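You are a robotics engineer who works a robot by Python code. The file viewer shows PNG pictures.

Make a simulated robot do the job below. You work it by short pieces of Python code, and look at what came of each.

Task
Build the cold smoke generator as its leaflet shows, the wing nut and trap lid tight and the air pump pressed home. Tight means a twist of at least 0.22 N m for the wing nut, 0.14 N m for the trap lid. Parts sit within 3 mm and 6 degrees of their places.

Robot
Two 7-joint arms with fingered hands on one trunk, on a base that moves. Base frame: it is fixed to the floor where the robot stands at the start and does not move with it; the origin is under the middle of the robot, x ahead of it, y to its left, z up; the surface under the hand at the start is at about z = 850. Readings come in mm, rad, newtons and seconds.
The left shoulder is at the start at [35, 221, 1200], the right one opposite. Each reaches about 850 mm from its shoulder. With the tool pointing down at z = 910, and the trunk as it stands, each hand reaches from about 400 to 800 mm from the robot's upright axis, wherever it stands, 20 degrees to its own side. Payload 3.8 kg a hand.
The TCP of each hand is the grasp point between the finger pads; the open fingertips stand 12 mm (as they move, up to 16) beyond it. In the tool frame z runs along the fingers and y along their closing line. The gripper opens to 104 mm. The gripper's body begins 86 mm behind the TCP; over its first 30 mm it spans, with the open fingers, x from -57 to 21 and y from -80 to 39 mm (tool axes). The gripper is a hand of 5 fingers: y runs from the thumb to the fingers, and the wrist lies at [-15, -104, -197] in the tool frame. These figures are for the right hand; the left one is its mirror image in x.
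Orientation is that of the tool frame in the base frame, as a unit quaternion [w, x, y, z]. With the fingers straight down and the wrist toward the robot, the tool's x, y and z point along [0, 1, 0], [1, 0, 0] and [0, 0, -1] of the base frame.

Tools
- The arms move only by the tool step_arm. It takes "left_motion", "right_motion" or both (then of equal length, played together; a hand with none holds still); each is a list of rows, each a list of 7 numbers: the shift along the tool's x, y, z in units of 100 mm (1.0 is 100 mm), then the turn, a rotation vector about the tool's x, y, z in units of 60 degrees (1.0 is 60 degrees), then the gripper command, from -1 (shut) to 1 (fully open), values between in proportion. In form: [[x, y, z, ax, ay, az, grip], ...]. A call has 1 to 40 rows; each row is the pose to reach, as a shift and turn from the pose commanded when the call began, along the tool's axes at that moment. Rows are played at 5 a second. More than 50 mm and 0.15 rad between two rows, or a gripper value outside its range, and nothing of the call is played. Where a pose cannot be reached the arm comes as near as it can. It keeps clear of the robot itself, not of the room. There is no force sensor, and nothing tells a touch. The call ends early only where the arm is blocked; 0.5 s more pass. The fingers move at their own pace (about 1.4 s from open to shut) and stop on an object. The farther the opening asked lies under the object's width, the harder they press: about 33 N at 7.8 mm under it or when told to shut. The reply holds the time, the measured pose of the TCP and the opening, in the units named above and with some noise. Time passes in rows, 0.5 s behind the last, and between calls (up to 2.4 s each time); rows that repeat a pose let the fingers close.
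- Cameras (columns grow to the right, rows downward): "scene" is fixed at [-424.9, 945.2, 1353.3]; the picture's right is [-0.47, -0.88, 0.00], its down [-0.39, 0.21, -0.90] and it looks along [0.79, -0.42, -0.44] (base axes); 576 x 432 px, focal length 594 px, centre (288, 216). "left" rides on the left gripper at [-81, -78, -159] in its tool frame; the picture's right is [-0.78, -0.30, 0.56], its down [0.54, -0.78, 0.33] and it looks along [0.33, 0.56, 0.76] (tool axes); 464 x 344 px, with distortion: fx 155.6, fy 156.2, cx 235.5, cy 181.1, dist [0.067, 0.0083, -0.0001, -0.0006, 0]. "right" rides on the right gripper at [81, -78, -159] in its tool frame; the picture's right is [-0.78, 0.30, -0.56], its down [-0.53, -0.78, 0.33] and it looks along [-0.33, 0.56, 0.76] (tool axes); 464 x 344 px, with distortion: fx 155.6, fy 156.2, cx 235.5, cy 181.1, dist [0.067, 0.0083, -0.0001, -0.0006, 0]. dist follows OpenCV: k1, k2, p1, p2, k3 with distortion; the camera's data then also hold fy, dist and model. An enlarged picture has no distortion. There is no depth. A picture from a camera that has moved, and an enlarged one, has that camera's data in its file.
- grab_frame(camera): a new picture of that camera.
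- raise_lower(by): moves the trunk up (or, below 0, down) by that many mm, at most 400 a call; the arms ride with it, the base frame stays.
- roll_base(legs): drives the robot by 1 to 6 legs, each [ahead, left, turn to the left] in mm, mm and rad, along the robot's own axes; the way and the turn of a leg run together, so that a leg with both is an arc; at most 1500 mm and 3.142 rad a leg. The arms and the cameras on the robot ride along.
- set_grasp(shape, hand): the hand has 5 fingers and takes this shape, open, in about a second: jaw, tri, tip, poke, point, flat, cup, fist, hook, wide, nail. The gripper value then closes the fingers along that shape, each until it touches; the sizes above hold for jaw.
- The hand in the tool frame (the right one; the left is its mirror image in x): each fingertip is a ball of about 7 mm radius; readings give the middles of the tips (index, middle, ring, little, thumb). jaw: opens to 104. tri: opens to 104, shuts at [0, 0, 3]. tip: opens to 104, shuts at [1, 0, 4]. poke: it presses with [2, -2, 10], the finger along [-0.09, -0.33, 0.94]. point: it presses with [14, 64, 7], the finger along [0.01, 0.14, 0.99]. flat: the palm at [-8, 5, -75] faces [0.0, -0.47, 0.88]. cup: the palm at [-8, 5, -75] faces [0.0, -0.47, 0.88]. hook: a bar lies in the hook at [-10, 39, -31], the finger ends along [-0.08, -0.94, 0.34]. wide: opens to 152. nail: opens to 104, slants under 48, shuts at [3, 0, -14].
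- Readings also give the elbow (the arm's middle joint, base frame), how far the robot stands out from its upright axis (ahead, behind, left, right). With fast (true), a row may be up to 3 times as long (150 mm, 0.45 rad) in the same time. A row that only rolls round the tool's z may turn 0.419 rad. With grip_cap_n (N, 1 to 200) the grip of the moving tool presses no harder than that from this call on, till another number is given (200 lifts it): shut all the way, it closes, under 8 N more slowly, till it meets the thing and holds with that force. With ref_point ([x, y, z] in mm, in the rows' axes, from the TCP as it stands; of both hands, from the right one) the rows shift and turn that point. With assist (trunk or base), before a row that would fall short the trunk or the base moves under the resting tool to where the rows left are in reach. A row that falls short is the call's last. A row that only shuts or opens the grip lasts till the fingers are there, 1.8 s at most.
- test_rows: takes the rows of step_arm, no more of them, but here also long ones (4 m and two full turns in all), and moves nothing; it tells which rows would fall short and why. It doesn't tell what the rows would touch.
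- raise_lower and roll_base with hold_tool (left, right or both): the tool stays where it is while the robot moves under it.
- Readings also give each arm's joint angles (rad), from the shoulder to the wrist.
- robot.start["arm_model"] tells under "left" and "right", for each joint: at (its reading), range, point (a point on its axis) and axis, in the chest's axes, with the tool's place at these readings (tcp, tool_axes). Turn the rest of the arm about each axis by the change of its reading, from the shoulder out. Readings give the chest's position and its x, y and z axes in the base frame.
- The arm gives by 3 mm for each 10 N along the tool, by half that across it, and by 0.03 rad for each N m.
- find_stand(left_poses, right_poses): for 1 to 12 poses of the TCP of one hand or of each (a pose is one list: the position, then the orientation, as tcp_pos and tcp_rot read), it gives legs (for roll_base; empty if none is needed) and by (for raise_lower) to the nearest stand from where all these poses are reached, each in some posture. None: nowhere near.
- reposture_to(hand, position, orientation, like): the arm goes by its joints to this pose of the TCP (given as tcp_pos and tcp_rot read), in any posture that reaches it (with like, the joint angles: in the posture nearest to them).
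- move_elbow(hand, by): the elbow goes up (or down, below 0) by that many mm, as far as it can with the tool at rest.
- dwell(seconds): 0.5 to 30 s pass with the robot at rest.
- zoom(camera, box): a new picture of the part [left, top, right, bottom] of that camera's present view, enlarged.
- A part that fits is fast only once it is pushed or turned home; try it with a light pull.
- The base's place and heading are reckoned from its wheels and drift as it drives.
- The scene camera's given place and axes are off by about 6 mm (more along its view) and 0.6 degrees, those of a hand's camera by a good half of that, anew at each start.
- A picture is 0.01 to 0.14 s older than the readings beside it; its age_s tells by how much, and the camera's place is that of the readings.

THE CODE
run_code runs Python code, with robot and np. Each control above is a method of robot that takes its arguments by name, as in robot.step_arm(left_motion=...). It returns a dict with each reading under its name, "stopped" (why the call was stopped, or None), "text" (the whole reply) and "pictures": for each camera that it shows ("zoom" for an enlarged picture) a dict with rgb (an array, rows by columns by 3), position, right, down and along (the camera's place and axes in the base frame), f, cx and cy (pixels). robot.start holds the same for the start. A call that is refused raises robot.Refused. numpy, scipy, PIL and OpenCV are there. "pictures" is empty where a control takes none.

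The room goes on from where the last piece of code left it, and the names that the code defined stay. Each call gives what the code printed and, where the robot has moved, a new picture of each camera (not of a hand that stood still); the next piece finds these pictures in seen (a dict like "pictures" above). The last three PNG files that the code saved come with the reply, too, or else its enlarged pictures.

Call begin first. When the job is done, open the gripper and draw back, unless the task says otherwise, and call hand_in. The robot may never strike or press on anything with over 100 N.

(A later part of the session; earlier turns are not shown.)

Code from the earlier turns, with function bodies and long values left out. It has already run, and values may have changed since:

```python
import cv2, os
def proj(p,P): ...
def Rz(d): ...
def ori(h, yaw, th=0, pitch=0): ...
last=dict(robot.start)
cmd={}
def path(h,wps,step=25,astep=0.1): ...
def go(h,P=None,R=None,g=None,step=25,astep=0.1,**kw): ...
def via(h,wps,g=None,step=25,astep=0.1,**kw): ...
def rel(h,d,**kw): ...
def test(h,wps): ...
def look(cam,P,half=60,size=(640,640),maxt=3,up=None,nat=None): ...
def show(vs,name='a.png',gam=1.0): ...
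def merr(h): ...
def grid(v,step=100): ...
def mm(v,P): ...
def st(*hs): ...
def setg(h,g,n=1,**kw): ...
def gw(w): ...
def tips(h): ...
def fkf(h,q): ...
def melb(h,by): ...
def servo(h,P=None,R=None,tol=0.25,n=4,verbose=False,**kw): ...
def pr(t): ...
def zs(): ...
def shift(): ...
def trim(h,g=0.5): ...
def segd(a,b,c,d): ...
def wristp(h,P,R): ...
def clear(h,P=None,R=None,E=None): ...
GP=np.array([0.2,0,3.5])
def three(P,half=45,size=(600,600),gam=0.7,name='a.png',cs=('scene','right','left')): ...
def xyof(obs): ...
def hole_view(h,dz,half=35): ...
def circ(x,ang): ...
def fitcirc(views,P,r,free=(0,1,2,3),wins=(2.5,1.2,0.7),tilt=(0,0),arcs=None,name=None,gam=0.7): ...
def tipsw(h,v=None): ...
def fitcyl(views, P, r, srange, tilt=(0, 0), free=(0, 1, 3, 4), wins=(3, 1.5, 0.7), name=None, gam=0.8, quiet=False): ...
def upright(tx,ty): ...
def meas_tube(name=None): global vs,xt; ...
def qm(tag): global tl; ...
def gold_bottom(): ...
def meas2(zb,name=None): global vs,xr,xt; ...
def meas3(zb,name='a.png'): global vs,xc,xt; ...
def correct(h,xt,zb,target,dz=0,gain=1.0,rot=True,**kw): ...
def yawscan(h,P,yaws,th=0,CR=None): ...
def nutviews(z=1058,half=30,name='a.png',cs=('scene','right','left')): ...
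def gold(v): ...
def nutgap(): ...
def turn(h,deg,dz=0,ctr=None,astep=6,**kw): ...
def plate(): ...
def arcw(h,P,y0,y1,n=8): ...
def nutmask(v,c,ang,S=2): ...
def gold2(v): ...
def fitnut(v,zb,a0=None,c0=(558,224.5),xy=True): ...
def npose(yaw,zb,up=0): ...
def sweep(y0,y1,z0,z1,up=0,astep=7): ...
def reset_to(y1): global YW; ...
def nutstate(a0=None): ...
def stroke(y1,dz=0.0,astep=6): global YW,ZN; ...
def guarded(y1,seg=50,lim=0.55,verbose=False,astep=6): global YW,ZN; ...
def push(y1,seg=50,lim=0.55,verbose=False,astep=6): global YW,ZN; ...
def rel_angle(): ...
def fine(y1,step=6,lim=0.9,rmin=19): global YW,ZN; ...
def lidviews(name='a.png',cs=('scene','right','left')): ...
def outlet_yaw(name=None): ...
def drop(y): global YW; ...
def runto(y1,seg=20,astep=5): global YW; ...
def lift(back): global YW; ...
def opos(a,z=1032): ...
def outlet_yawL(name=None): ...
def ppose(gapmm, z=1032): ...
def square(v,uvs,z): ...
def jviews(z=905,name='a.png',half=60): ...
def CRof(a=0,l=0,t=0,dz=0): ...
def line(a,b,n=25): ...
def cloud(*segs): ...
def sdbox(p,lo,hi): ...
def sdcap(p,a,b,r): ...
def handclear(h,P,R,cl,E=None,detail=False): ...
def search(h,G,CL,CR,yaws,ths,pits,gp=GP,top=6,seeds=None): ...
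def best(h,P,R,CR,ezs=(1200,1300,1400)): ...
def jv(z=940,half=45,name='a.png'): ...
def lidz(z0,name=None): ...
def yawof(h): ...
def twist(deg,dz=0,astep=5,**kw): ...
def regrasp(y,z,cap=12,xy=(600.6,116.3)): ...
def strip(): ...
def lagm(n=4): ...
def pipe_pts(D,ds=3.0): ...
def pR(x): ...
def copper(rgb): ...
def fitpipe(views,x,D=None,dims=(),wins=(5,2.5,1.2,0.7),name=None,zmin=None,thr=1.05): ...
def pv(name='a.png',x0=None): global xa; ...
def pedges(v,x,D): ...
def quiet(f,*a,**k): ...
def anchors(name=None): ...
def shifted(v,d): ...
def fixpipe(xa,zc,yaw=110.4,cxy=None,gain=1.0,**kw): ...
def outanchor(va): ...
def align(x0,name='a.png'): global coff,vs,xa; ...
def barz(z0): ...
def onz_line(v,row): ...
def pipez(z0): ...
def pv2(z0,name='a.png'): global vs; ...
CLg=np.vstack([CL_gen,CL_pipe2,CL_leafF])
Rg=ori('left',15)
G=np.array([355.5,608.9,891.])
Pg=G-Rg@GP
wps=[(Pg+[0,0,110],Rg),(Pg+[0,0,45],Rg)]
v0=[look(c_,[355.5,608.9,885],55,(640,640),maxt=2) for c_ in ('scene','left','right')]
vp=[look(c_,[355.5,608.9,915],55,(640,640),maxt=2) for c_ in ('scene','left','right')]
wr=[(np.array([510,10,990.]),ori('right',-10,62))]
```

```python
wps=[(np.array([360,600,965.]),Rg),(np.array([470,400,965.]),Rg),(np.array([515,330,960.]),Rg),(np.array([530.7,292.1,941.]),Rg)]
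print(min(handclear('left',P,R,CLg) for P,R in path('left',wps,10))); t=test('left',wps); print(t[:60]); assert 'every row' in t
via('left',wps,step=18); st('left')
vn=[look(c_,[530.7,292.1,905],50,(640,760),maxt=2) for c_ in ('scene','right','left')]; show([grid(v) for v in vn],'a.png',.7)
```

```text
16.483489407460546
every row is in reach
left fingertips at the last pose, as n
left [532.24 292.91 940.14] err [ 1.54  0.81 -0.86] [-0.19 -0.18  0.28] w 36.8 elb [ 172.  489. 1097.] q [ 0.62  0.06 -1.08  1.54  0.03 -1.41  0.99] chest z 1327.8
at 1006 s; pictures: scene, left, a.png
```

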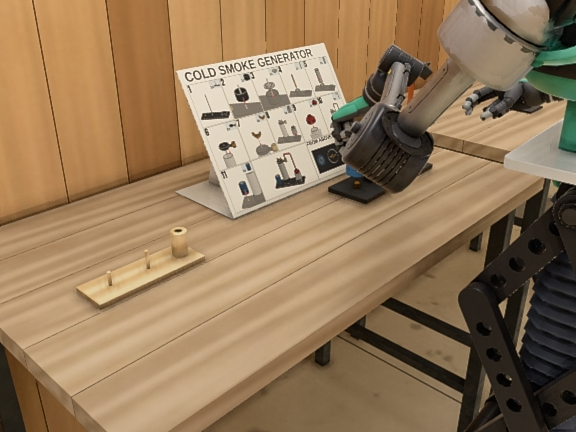

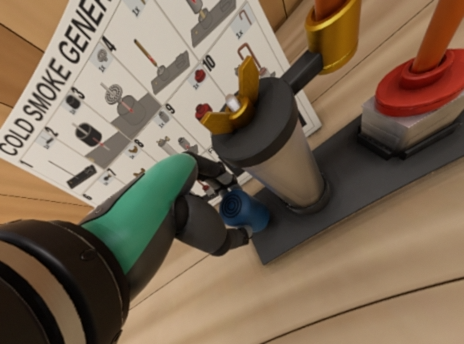

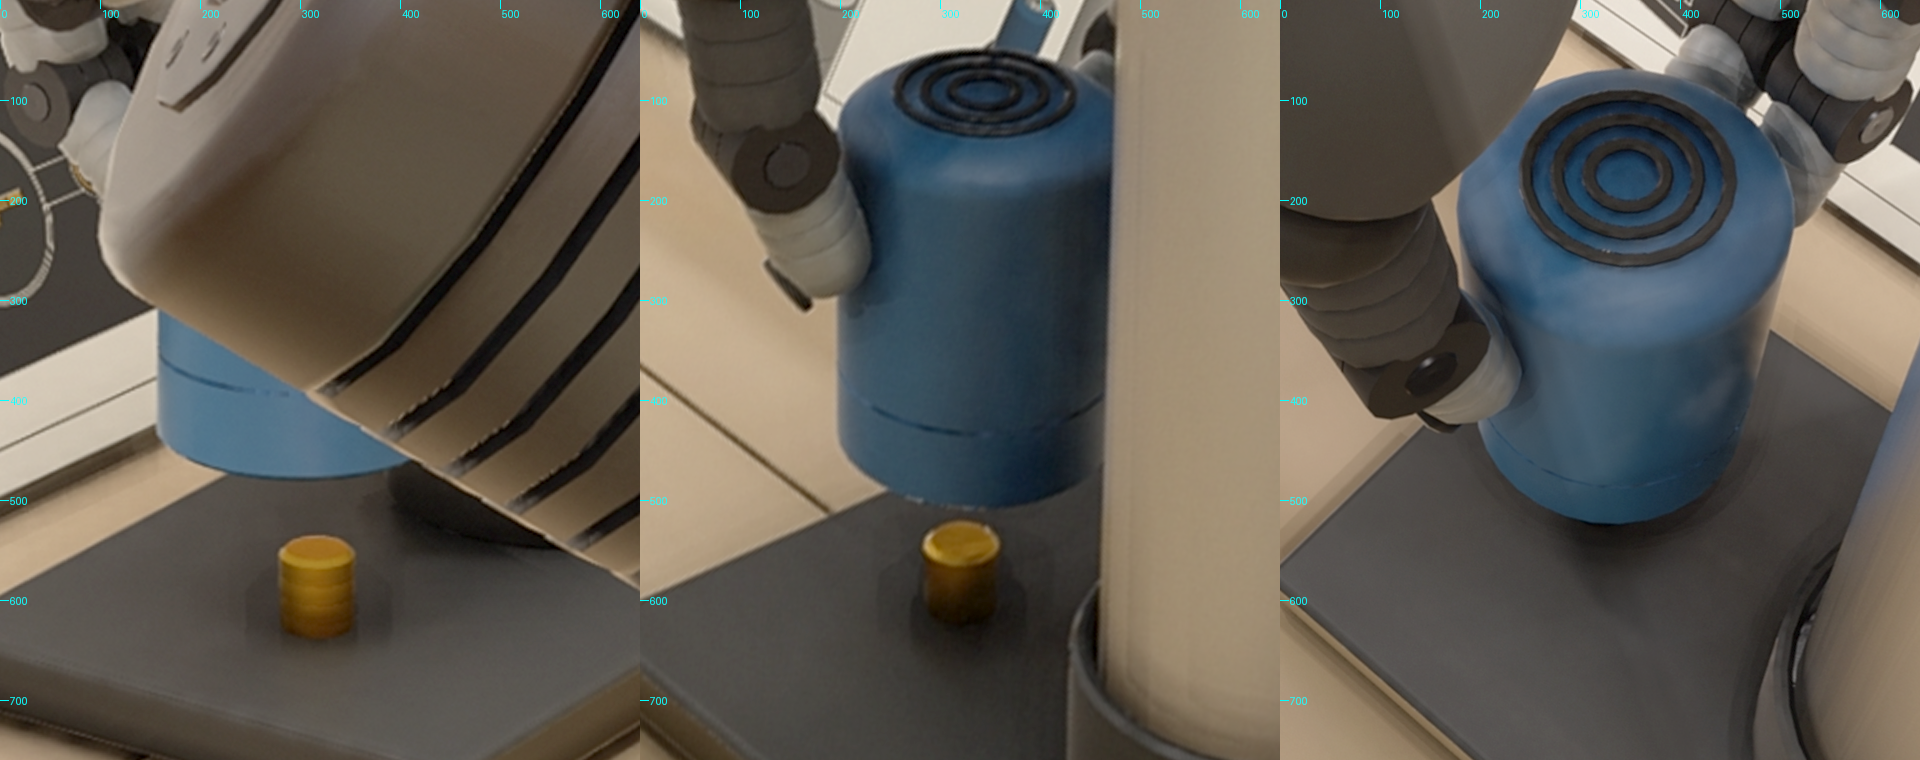

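```python
melb('left',130); st('left')
melb('right',80); st('right')
wr=[(cmd['right'][0]+[-45,25,0],Rz(8)@cmd['right'][1])]; t=test('right',wr); print(t[:200])
if 'every row' in t: via('right',wr)
st('right')
vn=[look(c_,[530.7,292.1,905],50,(640,760),maxt=2) for c_ in ('scene','right','left')]; show([grid(v) for v in vn],'a.png',.7)
```

```text
left [532.05 292.9  940.44] err [ 1.35  0.8  -0.56] [-0.25 -0.28  0.33] w 36.7 elb [ 253.  546. 1227.] q [ 1.25  0.16 -1.77  1.54  0.57 -1.24  1.55] chest z 1327.9
right [507.07   4.96 996.81] err [ 0.63 -1.33  1.18] [-0.13  0.02 -0.19] w 44.7 elb [ 111. -262. 1248.] q [ 1.93  2.26 -2.57  2.07  2.82 -0.24 -0.71] chest z 1330.1
every row is in reach
right fingertips at the last pose, as now bent (base frame): [[492.0, 37.0, 1002.0], [492.0, 28.0, 988.0], [455.0, -31.0, 1003.0], [454.0, -42.0, 997.0], [432.0, 33.0, 996.0]]
right [462.2   32.71 997.15] err [0.77 1.42 1.51] [-0.27 -0.06 -0.06] w 44.7 elb [  94. -256. 1251.] q [ 1.88  2.31 -2.56  2.14  2.64 -0.35 -0.64] chest z 1328.7
at 1010 s; pictures: scene, right, a.png
```

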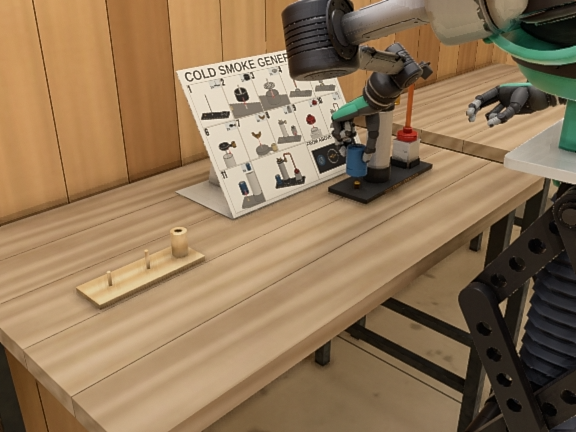

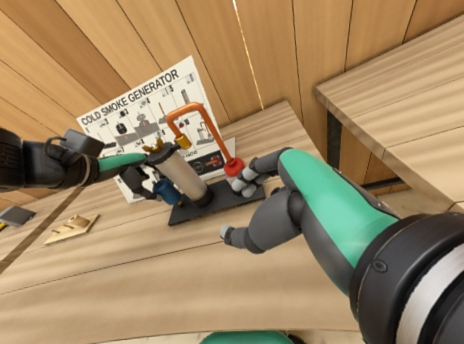

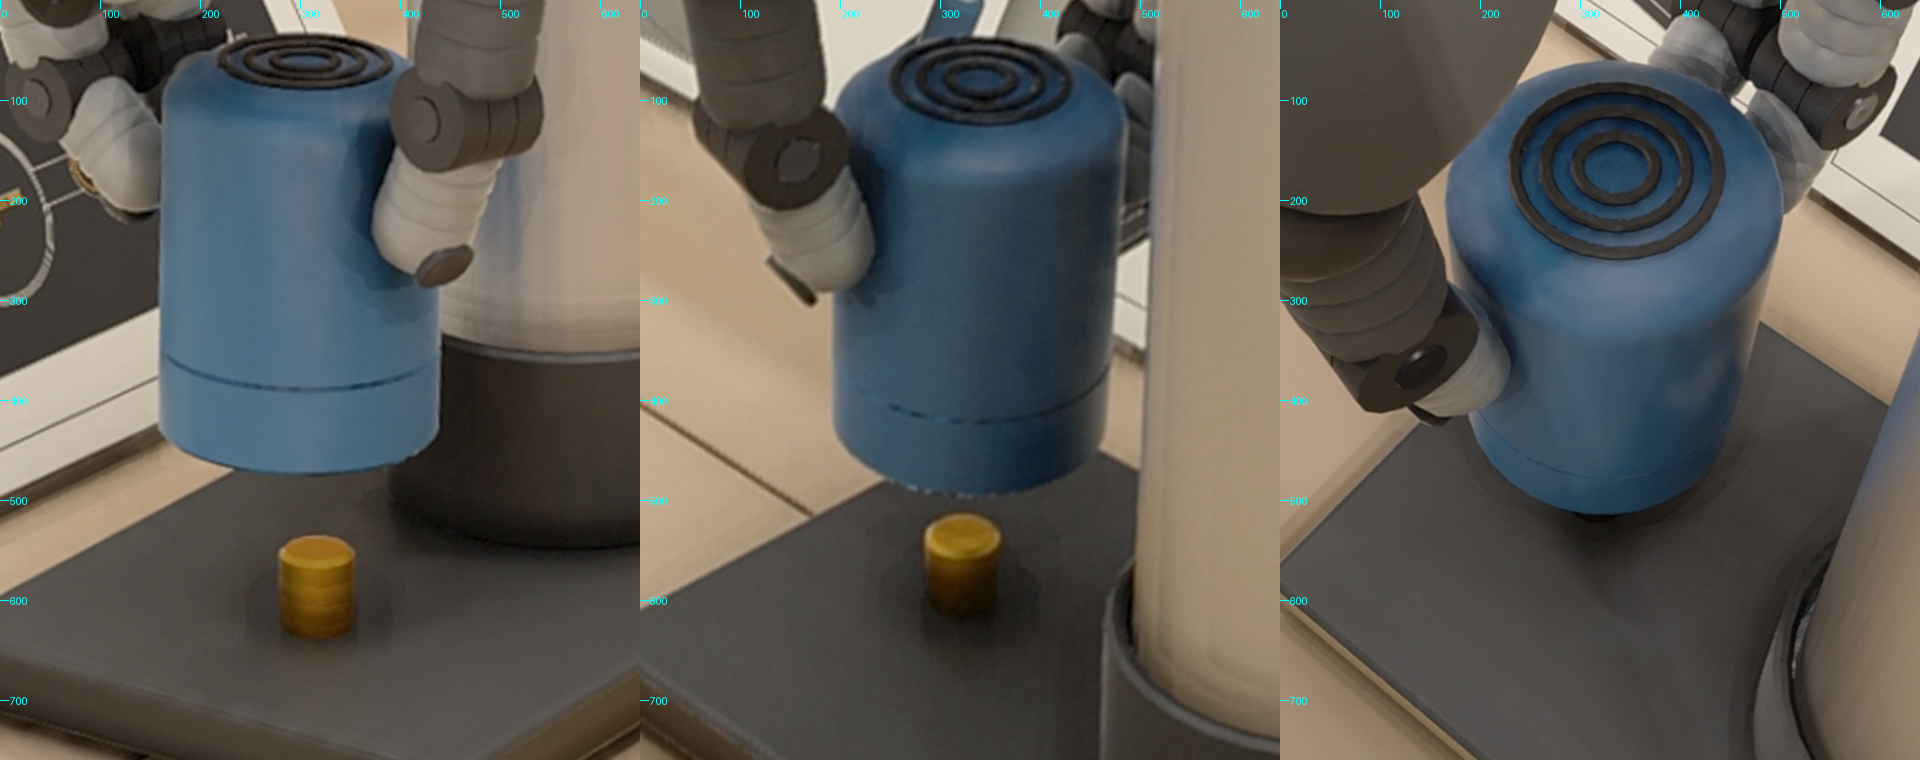

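```python
NIP=fitcyl(vn[:2],[530.7,292.1,876],5.9,(-11,-2),free=(0,1,2),wins=(1.5,.8,.5),name='b.png')
xc=fitcyl(vn[:2],[532.7,293.5,896],21.6,[(1,24),(1,24)],free=(0,1,2,3,4),wins=(3,1.5,.7),name='a.png')
xt=fitcirc(vn[:2],[533.5,293,956],13.7,wins=(2,1,.5))
print('tilt from top',np.degrees((xt[:2]-xc[:2])/60))
```

```text
cyl at z=876.0 [531.19 292.62   5.9 ] tilt deg [0. 0.] med res 0.08 99
cyl at z=896.0 [533.23 294.13  21.75] tilt deg [ 1.48 -0.35] med res 0.09 116
circle [533.9  292.28 956.59  13.41] tilt [0. 0.] med res 0.09 151
tilt from top [ 0.63 -1.77]
at 1010 s; pictures: b.png, a.png
```

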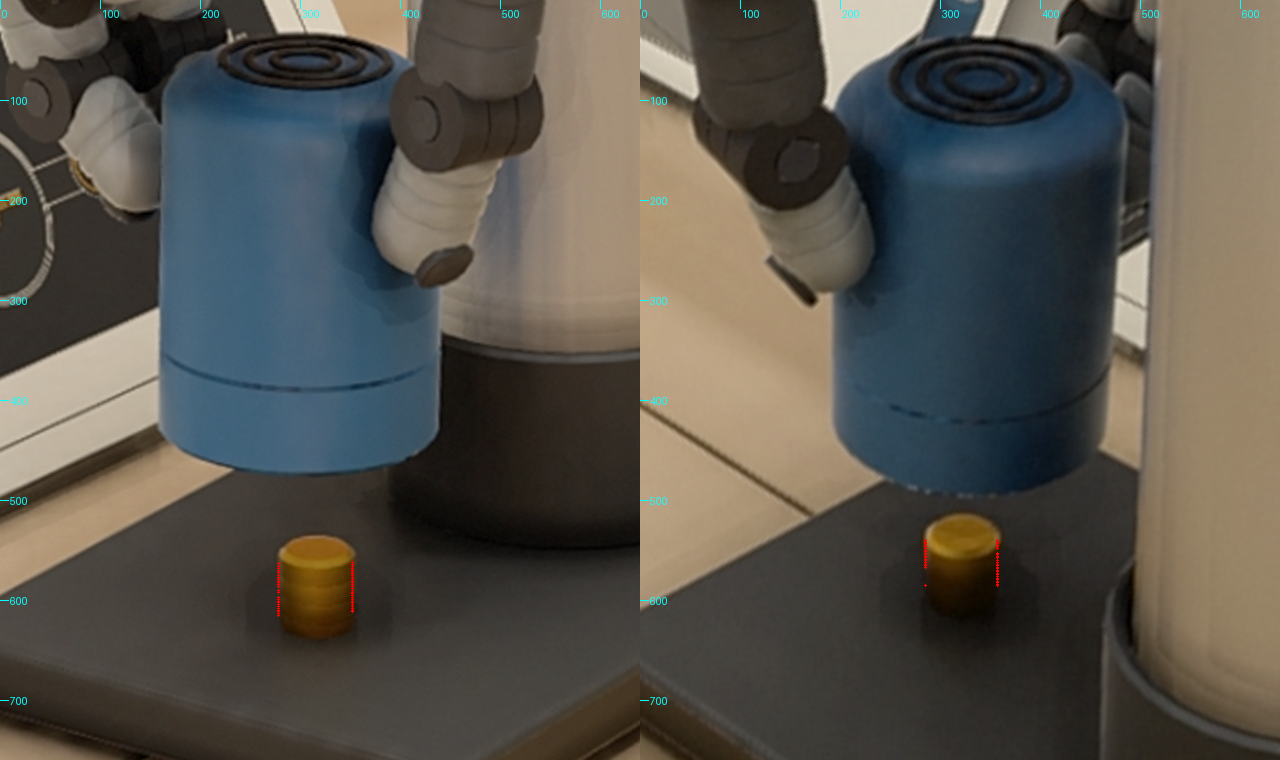

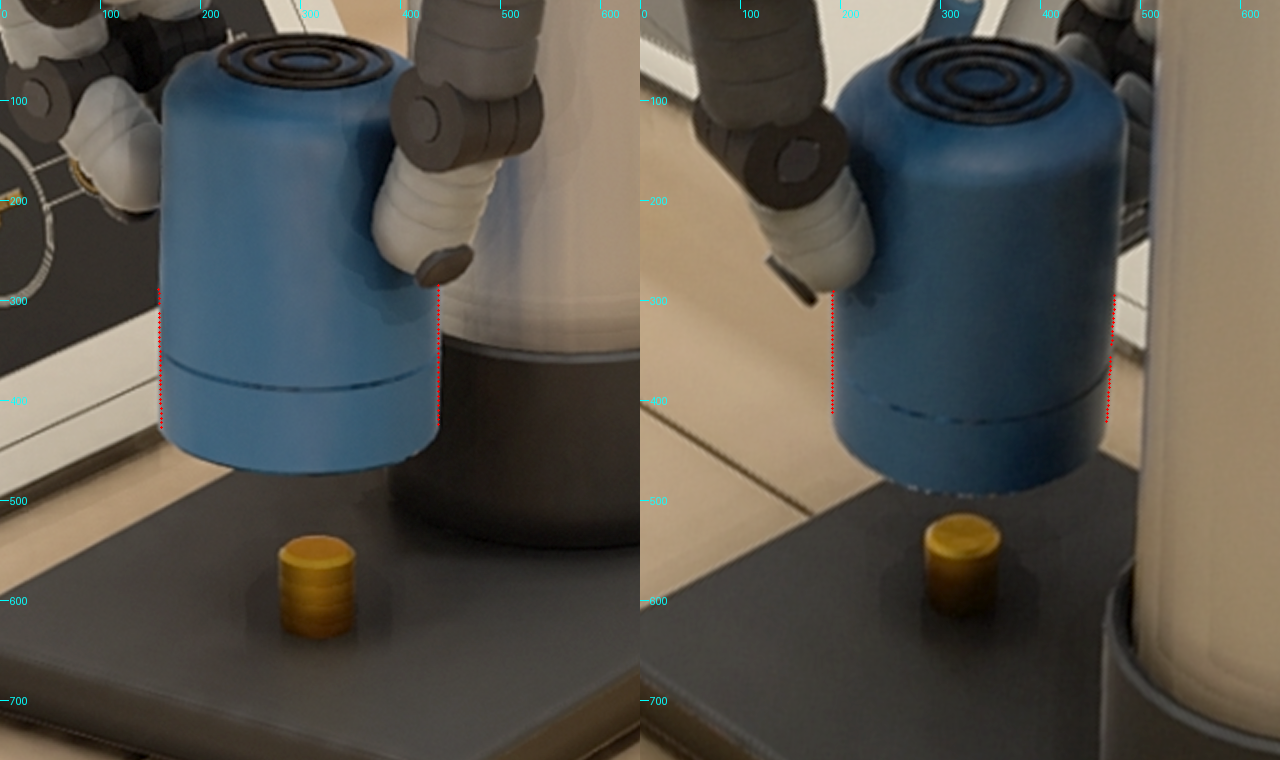

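```python
P,R=cmd['left']; M=upright(np.radians(0.8),np.radians(-1.3)); c=np.array([533.3,294.2,896.])
go('left',c+M@(P-c)+[-2.0,-1.6,-17],M@R,step=5); st('left')
def pumpv(zb,name='a.png'):
    vn=[look(c_,[531,292.4,900],50,(700,760),maxt=2) for c_ in ('scene','right')]
    out=[]; res=[]
    for v in vn:
        f=cv2.GaussianBlur(v['rgb'].astype(np.float32),(0,0),1.0); blue=np.log((f[...,2]+4)/(f[...,0]+4)); k=mm(v,[531,292.4,zb])
        r0=int(proj(v,np.array([[531,292.4,zb+5.]]))[0,1]); prof=blue[r0-12:r0+12].mean(0); g=np.gradient(prof); w=int(21.7/k)
        l=350-w-40+np.argmax(g[350-w-40:350-w+40]); r=350+w-40+np.argmin(g[350+w-40:350+w+40]); u=(l+r)/2
        col=blue[:,int(u)-20:int(u)+20].mean(1); b=r0+np.argmin(np.gradient(col)[r0:r0+160])
        gold=np.clip(np.log((f[...,0]+4)/(f[...,2]+4))-0.7,0,0.4); r1=int(proj(v,np.array([[531,292.4,864.]]))[0,1]); gp=gold[r1-14:r1+6,280:420].mean(0)
        un=(gp*np.arange(280,420)).sum()/gp.sum() if gp.sum()>3 else np.nan
        a=v['position']-[531,292.4,0]; a[2]=0; a/=np.linalg.norm(a); zz=np.arange(855,910,.05); rows=proj(v,np.array([531,292.4,0])+21.7*a+np.outer(zz,[0,0,1]))[:,1]
        res.append(((u-350)*k,(un-350)*k,zz[np.argmin(np.abs(rows-b-.5))],(r-l)*k))
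        im=grid(v); cv2.line(im,(int(u),r0),(int(u),int(b)),(255,0,0),1)
        if un==un: cv2.line(im,(int(un),r1-10),(int(un),r1+30),(0,255,0),1)
        out.append(im)
    res=np.array(res); print('pump u, nipple u, bottom z, width\n',res.round(2)); show(out,name,.6)
    A=np.array([v['right'][:2] for v in vn]); return res,A
res,A=pumpv(879); print('offset',np.linalg.solve(A,res[:,0]-res[:,1]))
```

```text
left [531.   294.04 924.38] err [2.92 2.52 0.38] [ 0.19 -0.09  0.36] w 36.7 elb [ 252.  547. 1222.] q [ 1.24  0.16 -1.8   1.53  0.54 -1.19  1.59] chest z 1328.3
pump u, nipple u, bottom z, width
 [[ -0.86  -0.02 881.45  44.85]
 [ -1.83    nan 879.75  37.62]]
offset [nan nan]
at 1011 s; pictures: scene, left, a.png
```

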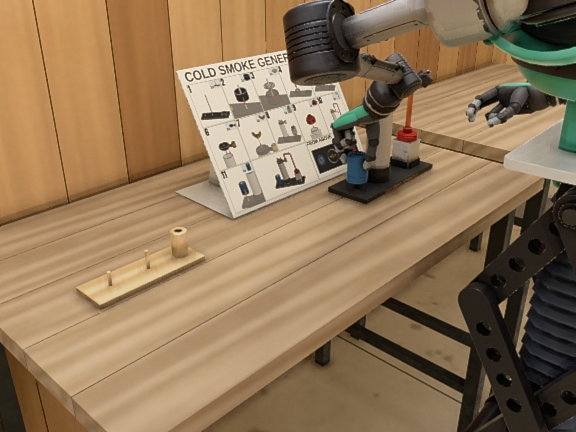

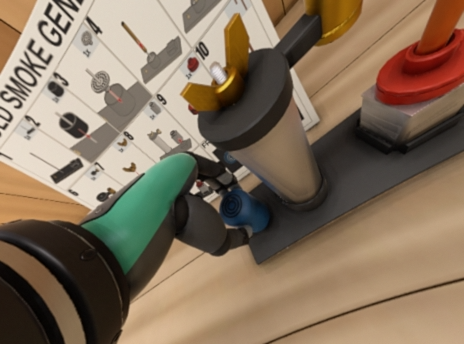

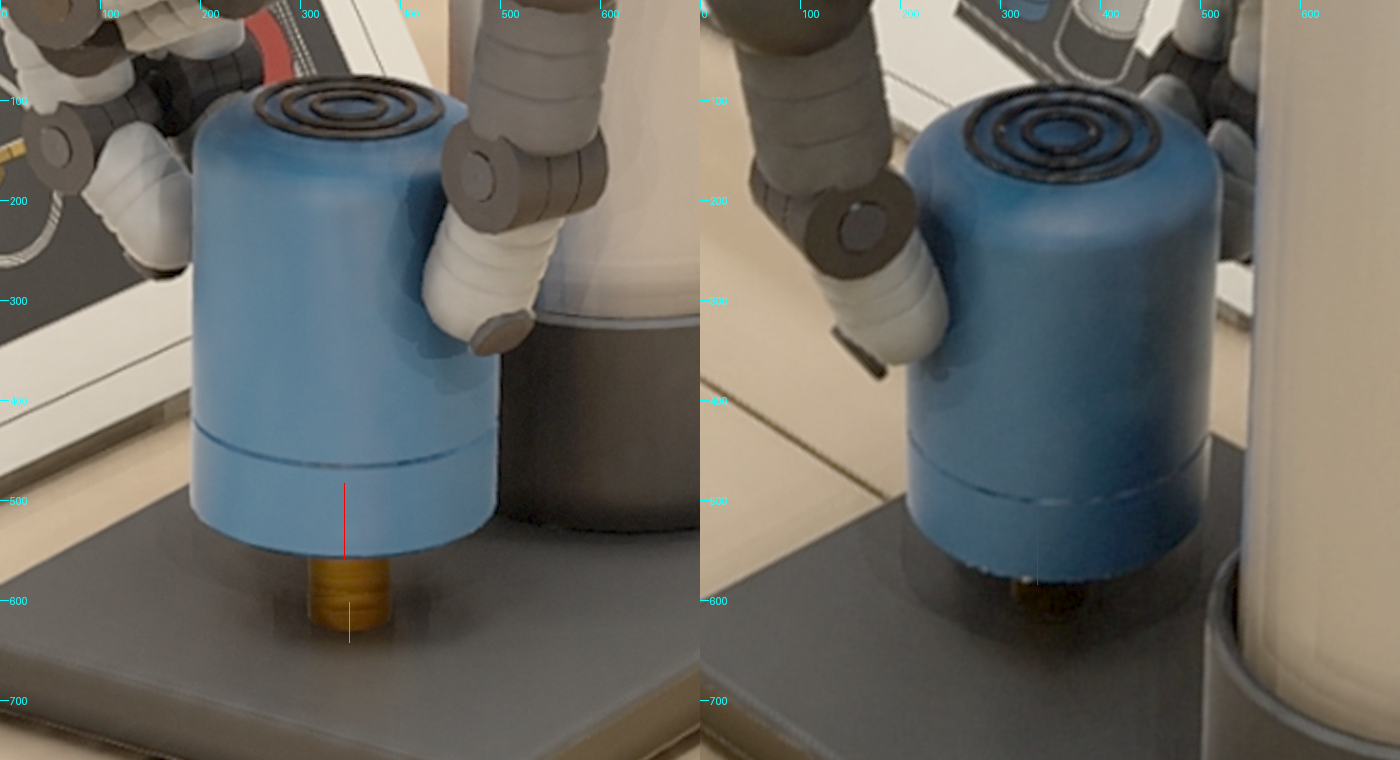

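```python
P,R=cmd['left']; M=upright(np.radians(0.3),np.radians(-0.6)); c=np.array([532,292.7,880.])
go('left',c+M@(P-c)+[-1.0,-0.3,-3],M@R,step=1.5); st('left')
def pumpv(zb,name='a.png'):
    vn=[look(c_,[531,292.4,900],50,(700,760),maxt=2) for c_ in ('scene','right')]
    xc=fitcyl(vn,[531.2,292.5,zb],21.75,[(2,22),(2,22)],free=(0,1,3,4),wins=(2.5,1.2,.6),quiet=True)
    xt=quiet(fitcirc,vn[:1],[xc[0],xc[1],zb+60.5],13.6,free=(2,),wins=(3,1.5,.6))
    v=vn[0]; f=cv2.GaussianBlur(v['rgb'].astype(np.float32),(0,0),1.0); blue=np.log((f[...,2]+4)/(f[...,0]+4)); col=blue[:,335:365].mean(1)
    b=np.where(col>0.5*np.median(col[420:470]))[0][-1]; a=v['position']-[531,292.4,0]; a[2]=0; a/=np.linalg.norm(a); zz=np.arange(855,910,.05); rows=proj(v,np.r_[xc[:2],0]+21.7*a+np.outer(zz,[0,0,1]))[:,1]
    zbm=zz[np.argmin(np.abs(rows-b-1))]
    print('foot',xc[:2]-[531.1,292.45],'tilt',np.degrees(xc[3:]),'bottom z %.1f'%zbm,'top z %.1f'%xt[2],'| cmd z %.1f'%cmd['left'][0][2],'err',merr('left')[0],'w',last['left_gripper_width'])
    show([grid(v) for v in vn],name,.6); return xc,zbm
xc,zb=pumpv(877.5)
```

```text
left [527.95 294.81 920.34] err [ 1.11  3.13 -0.65] [0.11 0.15 0.33] w 36.7 elb [ 252.  548. 1219.] q [ 1.23  0.17 -1.8   1.54  0.52 -1.18  1.6 ] chest z 1328.3
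foot [-1.04 -0.16] tilt [-0.88  0.34] bottom z 877.5 top z 937.2 | cmd z 921.0 err [ 1.11  3.13 -0.65] w 36.7
at 1012 s; pictures: scene, left, a.png
```

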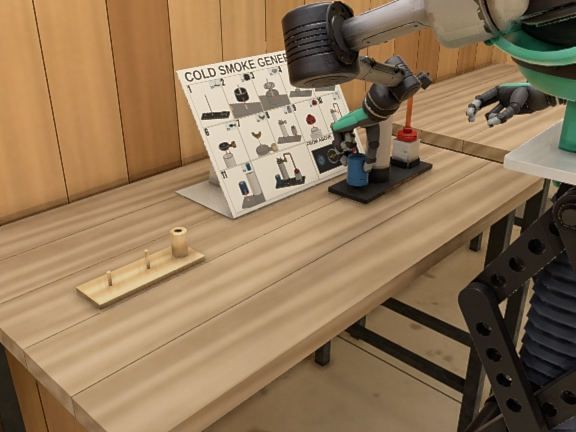

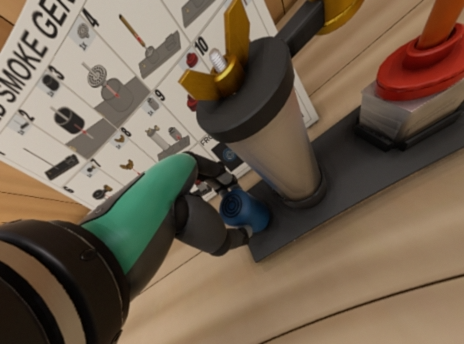

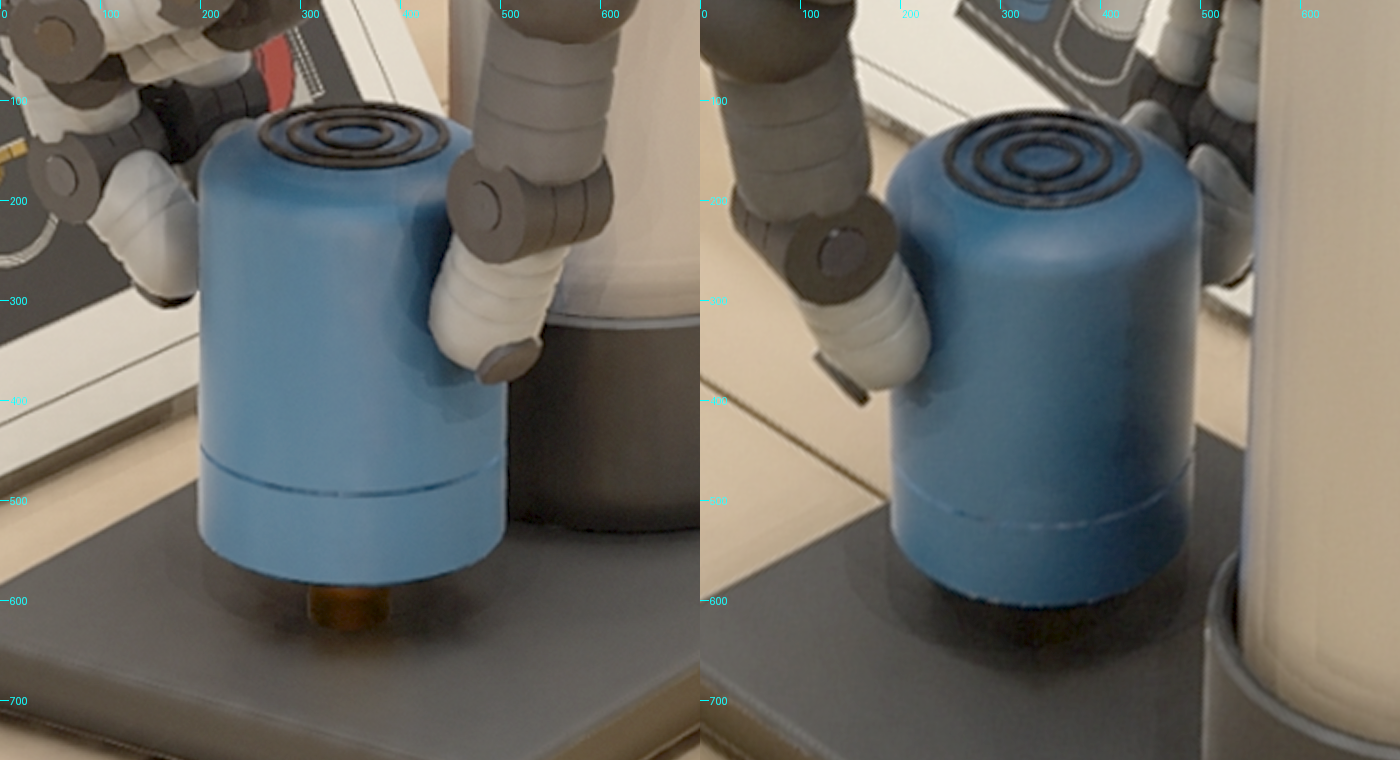

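```python
rel('left',[0.9,-0.2,-0.5]); xc,zb=pumpv(877,'b.png')
rel('left',[0,0,-3],step=1); xc,zb=pumpv(874.5)
```

```text
foot [ 0.23 -0.09] tilt [-1.08  0.1 ] bottom z 875.8 top z 935.6 | cmd z 920.5 err [ 1.53  3.52 -0.15] w 36.7
foot [-0.54 -0.28] tilt [ 2.29 -2.02] bottom z 873.6 top z 933.5 | cmd z 917.5 err [1.38 1.77 0.2 ] w 36.7
at 1013 s; pictures: scene, left, b.png, a.png
```

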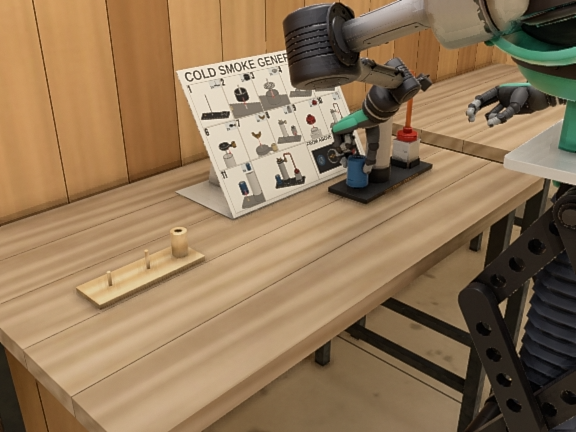

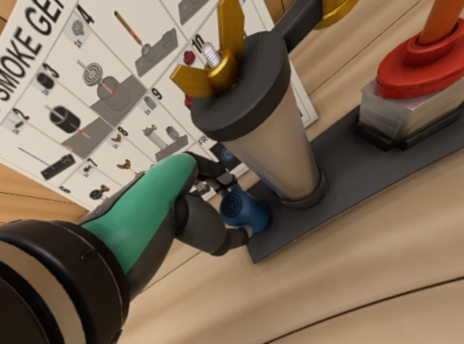

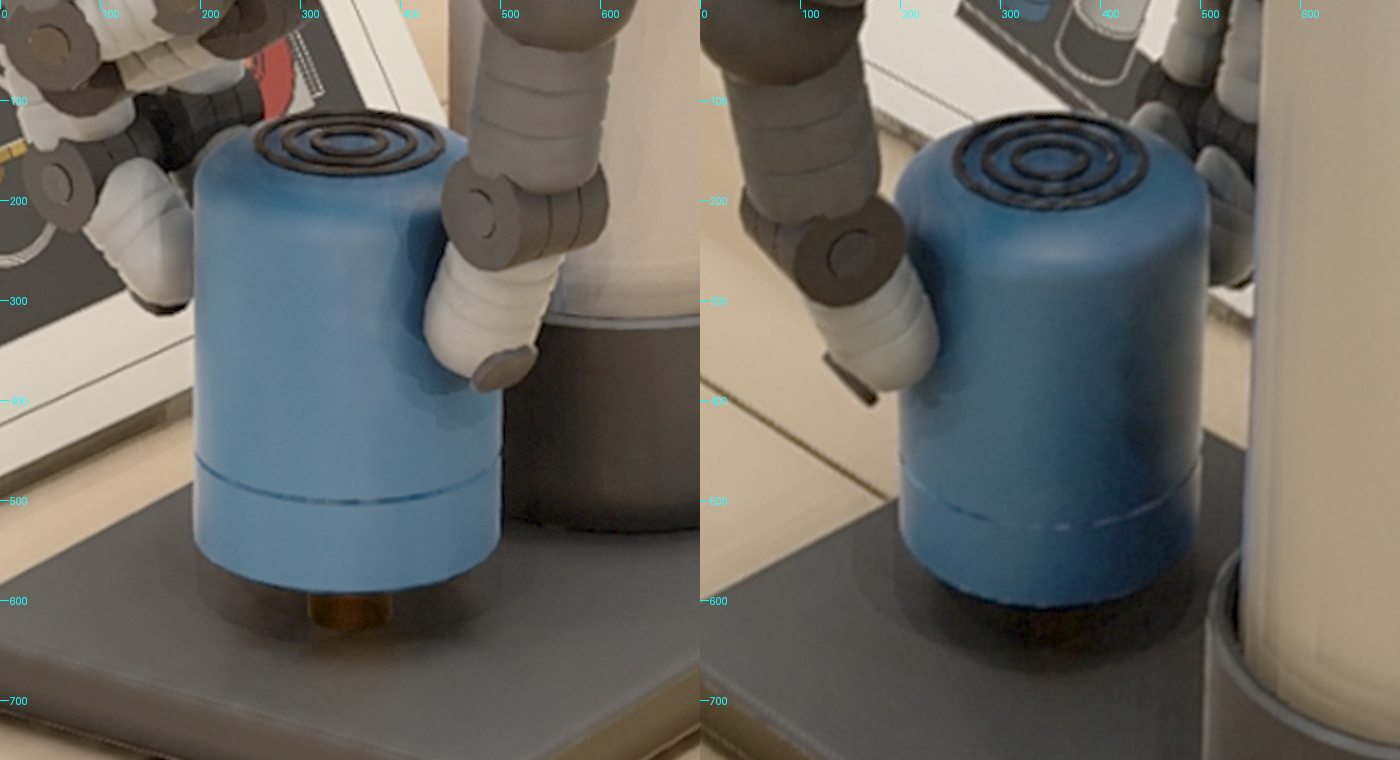

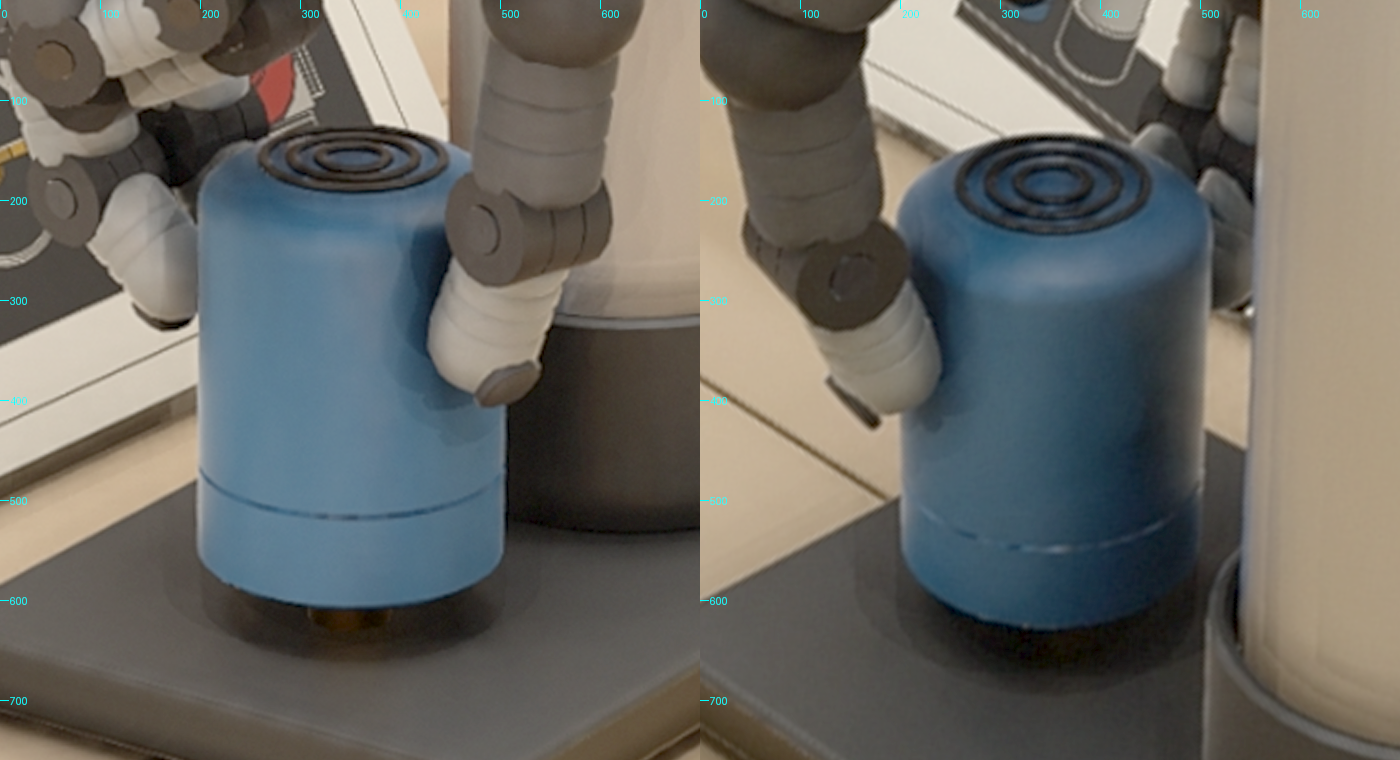

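```python
for i in range(7):
    rel('left',[0,0,-2],step=1); xc,z2=pumpv(zb-1.5)
    if zb-z2<0.8: zb=z2; break
    zb=z2
```

```text
foot [-0.64 -0.35] tilt [ 2.15 -2.17] bottom z 870.9 top z 931.0 | cmd z 915.5 err [1.97 2.2  0.67] w 36.7
foot [-0.48  0.05] tilt [ 2.13 -2.36] bottom z 869.4 top z 929.4 | cmd z 913.5 err [ 1.76  3.37 -0.63] w 36.7
foot [-0.3  -0.06] tilt [ 2.09 -2.47] bottom z 868.8 top z 928.8 | cmd z 911.5 err [2.45 3.37 2.04] w 36.7
at 1015 s; pictures: scene, left, a.png
```

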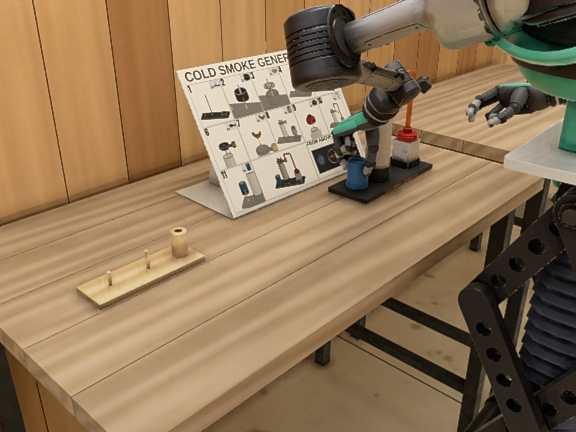

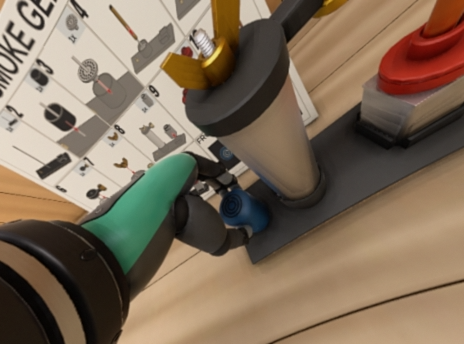

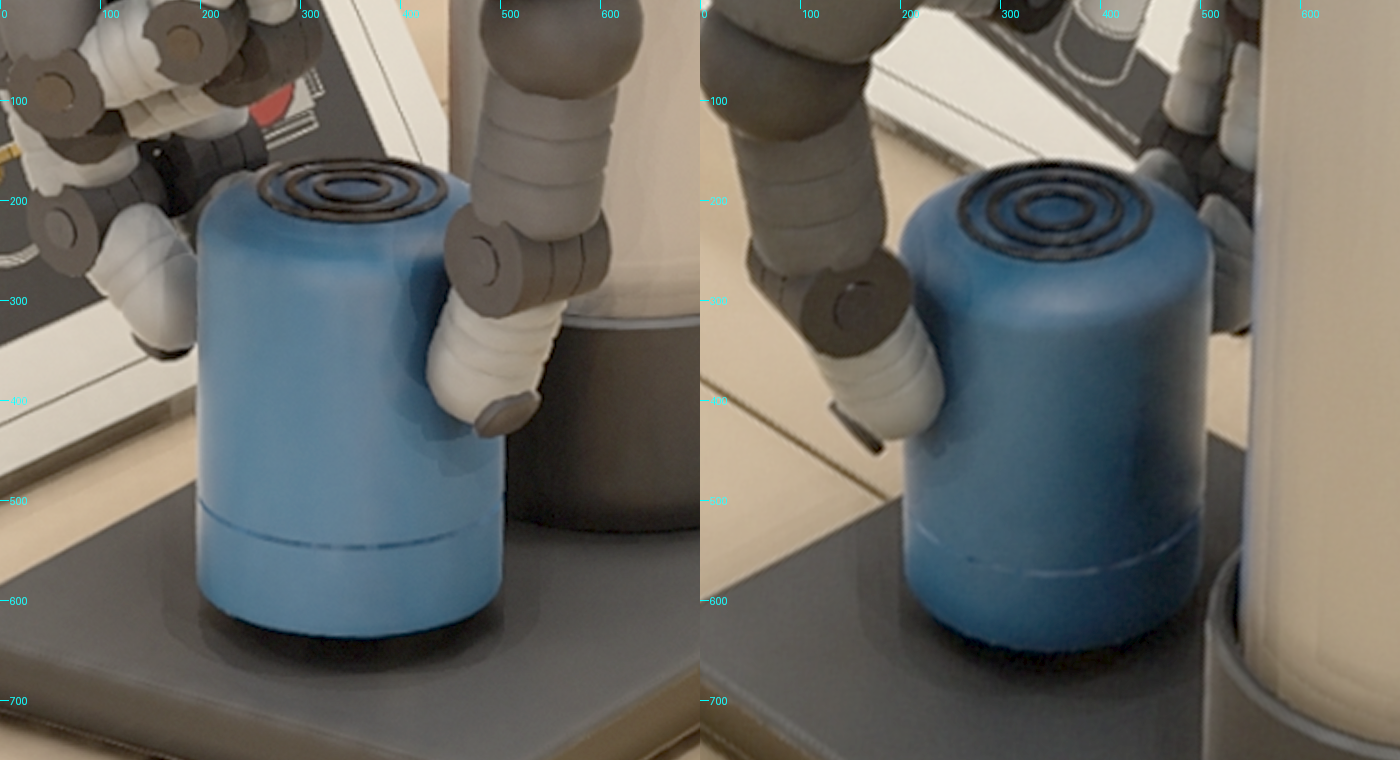

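```python
setg('left',-1,2,grip_cap_n=25); xc,zb=pumpv(zb)
for i in range(6):
    rel('left',[0,0,-2],step=1); xc,zb=pumpv(zb-1)
    if merr('left')[0][2]>8: break
```

```text
foot [-0.19 -0.54] tilt [ 0.86 -1.59] bottom z 867.7 top z 927.8 | cmd z 911.5 err [2.33 3.25 1.93] w 31.8
foot [-0.54 -0.19] tilt [ 1.17 -1.78] bottom z 866.1 top z 925.9 | cmd z 909.5 err [ 1.17  3.   -0.09] w 31.9
foot [-0.31 -0.33] tilt [ 1.04 -1.74] bottom z 864.1 top z 923.7 | cmd z 907.5 err [ 0.49  2.93 -0.12] w 32.0
foot [-0.35  0.  ] tilt [ 1.27 -1.87] bottom z 864.0 top z 923.9 | cmd z 905.5 err [0.6  3.01 1.44] w 32.3
foot [-0.36  0.03] tilt [ 1.48 -2.05] bottom z 864.1 top z 923.9 | cmd z 903.5 err [2.52 3.3  4.47] w 32.3
foot [ 1.39 -1.27] tilt [-0.77 -0.27] bottom z 863.1 top z 923.1 | cmd z 901.5 err [2.56 3.19 6.19] w 32.4
foot [ 1.61 -0.97] tilt [-0.92  1.19] bottom z 863.1 top z 923.0 | cmd z 899.5 err [0.46 2.74 7.56] w 32.4
at 1019 s; pictures: scene, left, a.png
```

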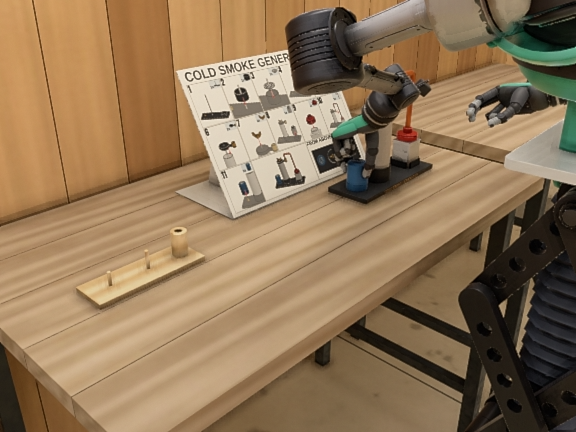

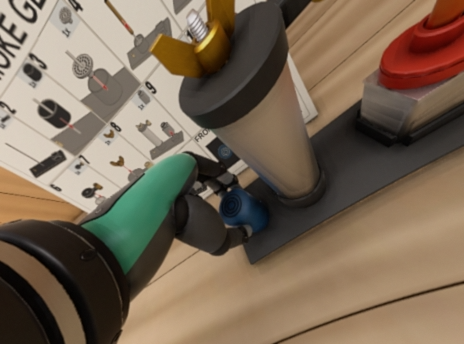

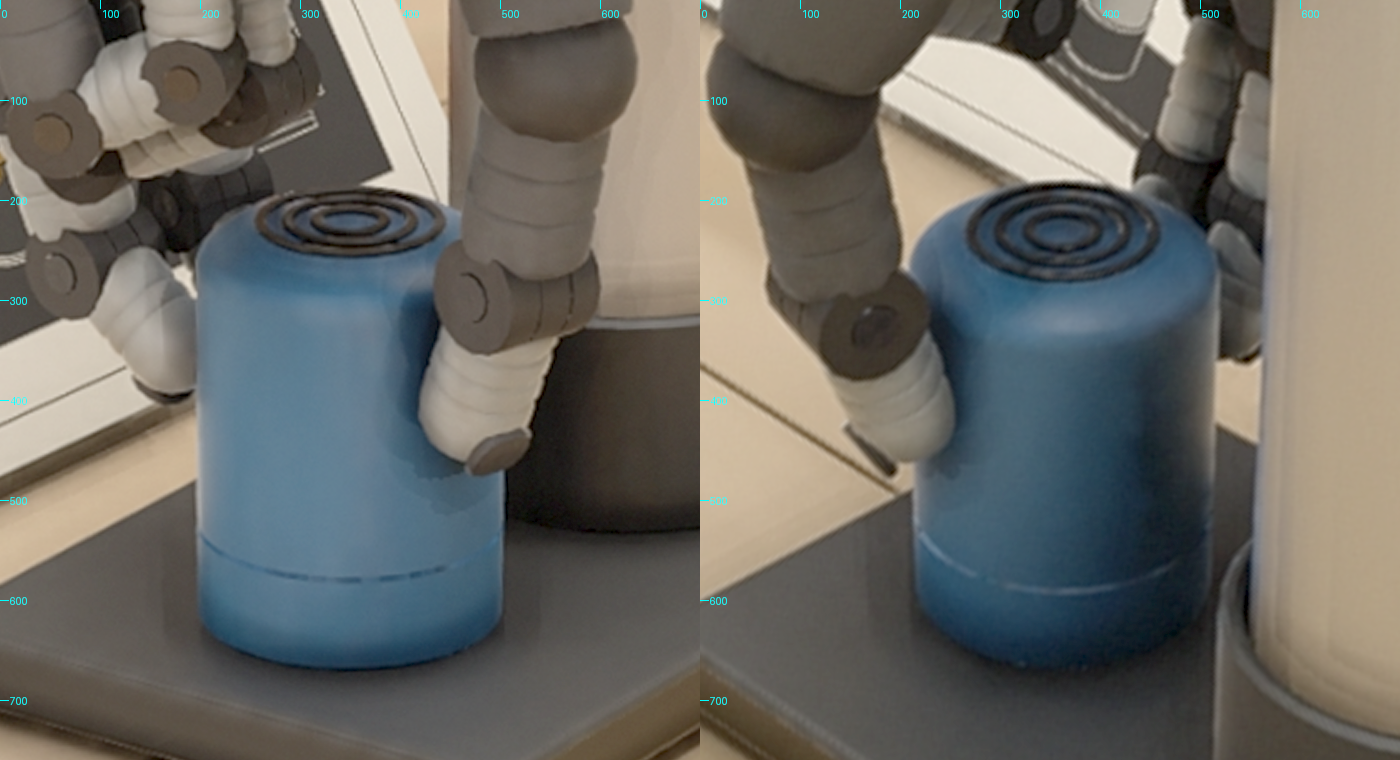

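```python
rel('left',[0,0,-2.5],step=1); xc,zb=pumpv(863)
rel('left',[0,0,9.5],step=2); xc,zb=pumpv(863)
rel('left',[0,0,1.2]); xc,zb=pumpv(863)
rel('left',[0,0,1.2]); xc,zb=pumpv(863)
```

```text
foot [ 0.17 -0.34] tilt [ 1.21 -2.02] bottom z 863.8 top z 923.6 | cmd z 897.0 err [0.76 2.36 9.7 ] w 32.8
foot [-0.41  0.12] tilt [-0.24 -1.07] bottom z 864.1 top z 923.9 | cmd z 906.5 err [2.71 2.28 0.39] w 32.0
foot [-0.6   0.17] tilt [ 0.1  -1.03] bottom z 864.2 top z 924.0 | cmd z 907.7 err [ 2.7   2.32 -0.76] w 31.7
foot [-0.57  0.19] tilt [-0.19 -1.  ] bottom z 864.2 top z 924.0 | cmd z 908.9 err [ 2.65  2.33 -1.77] w 31.7
at 1022 s; pictures: scene, a.png
```

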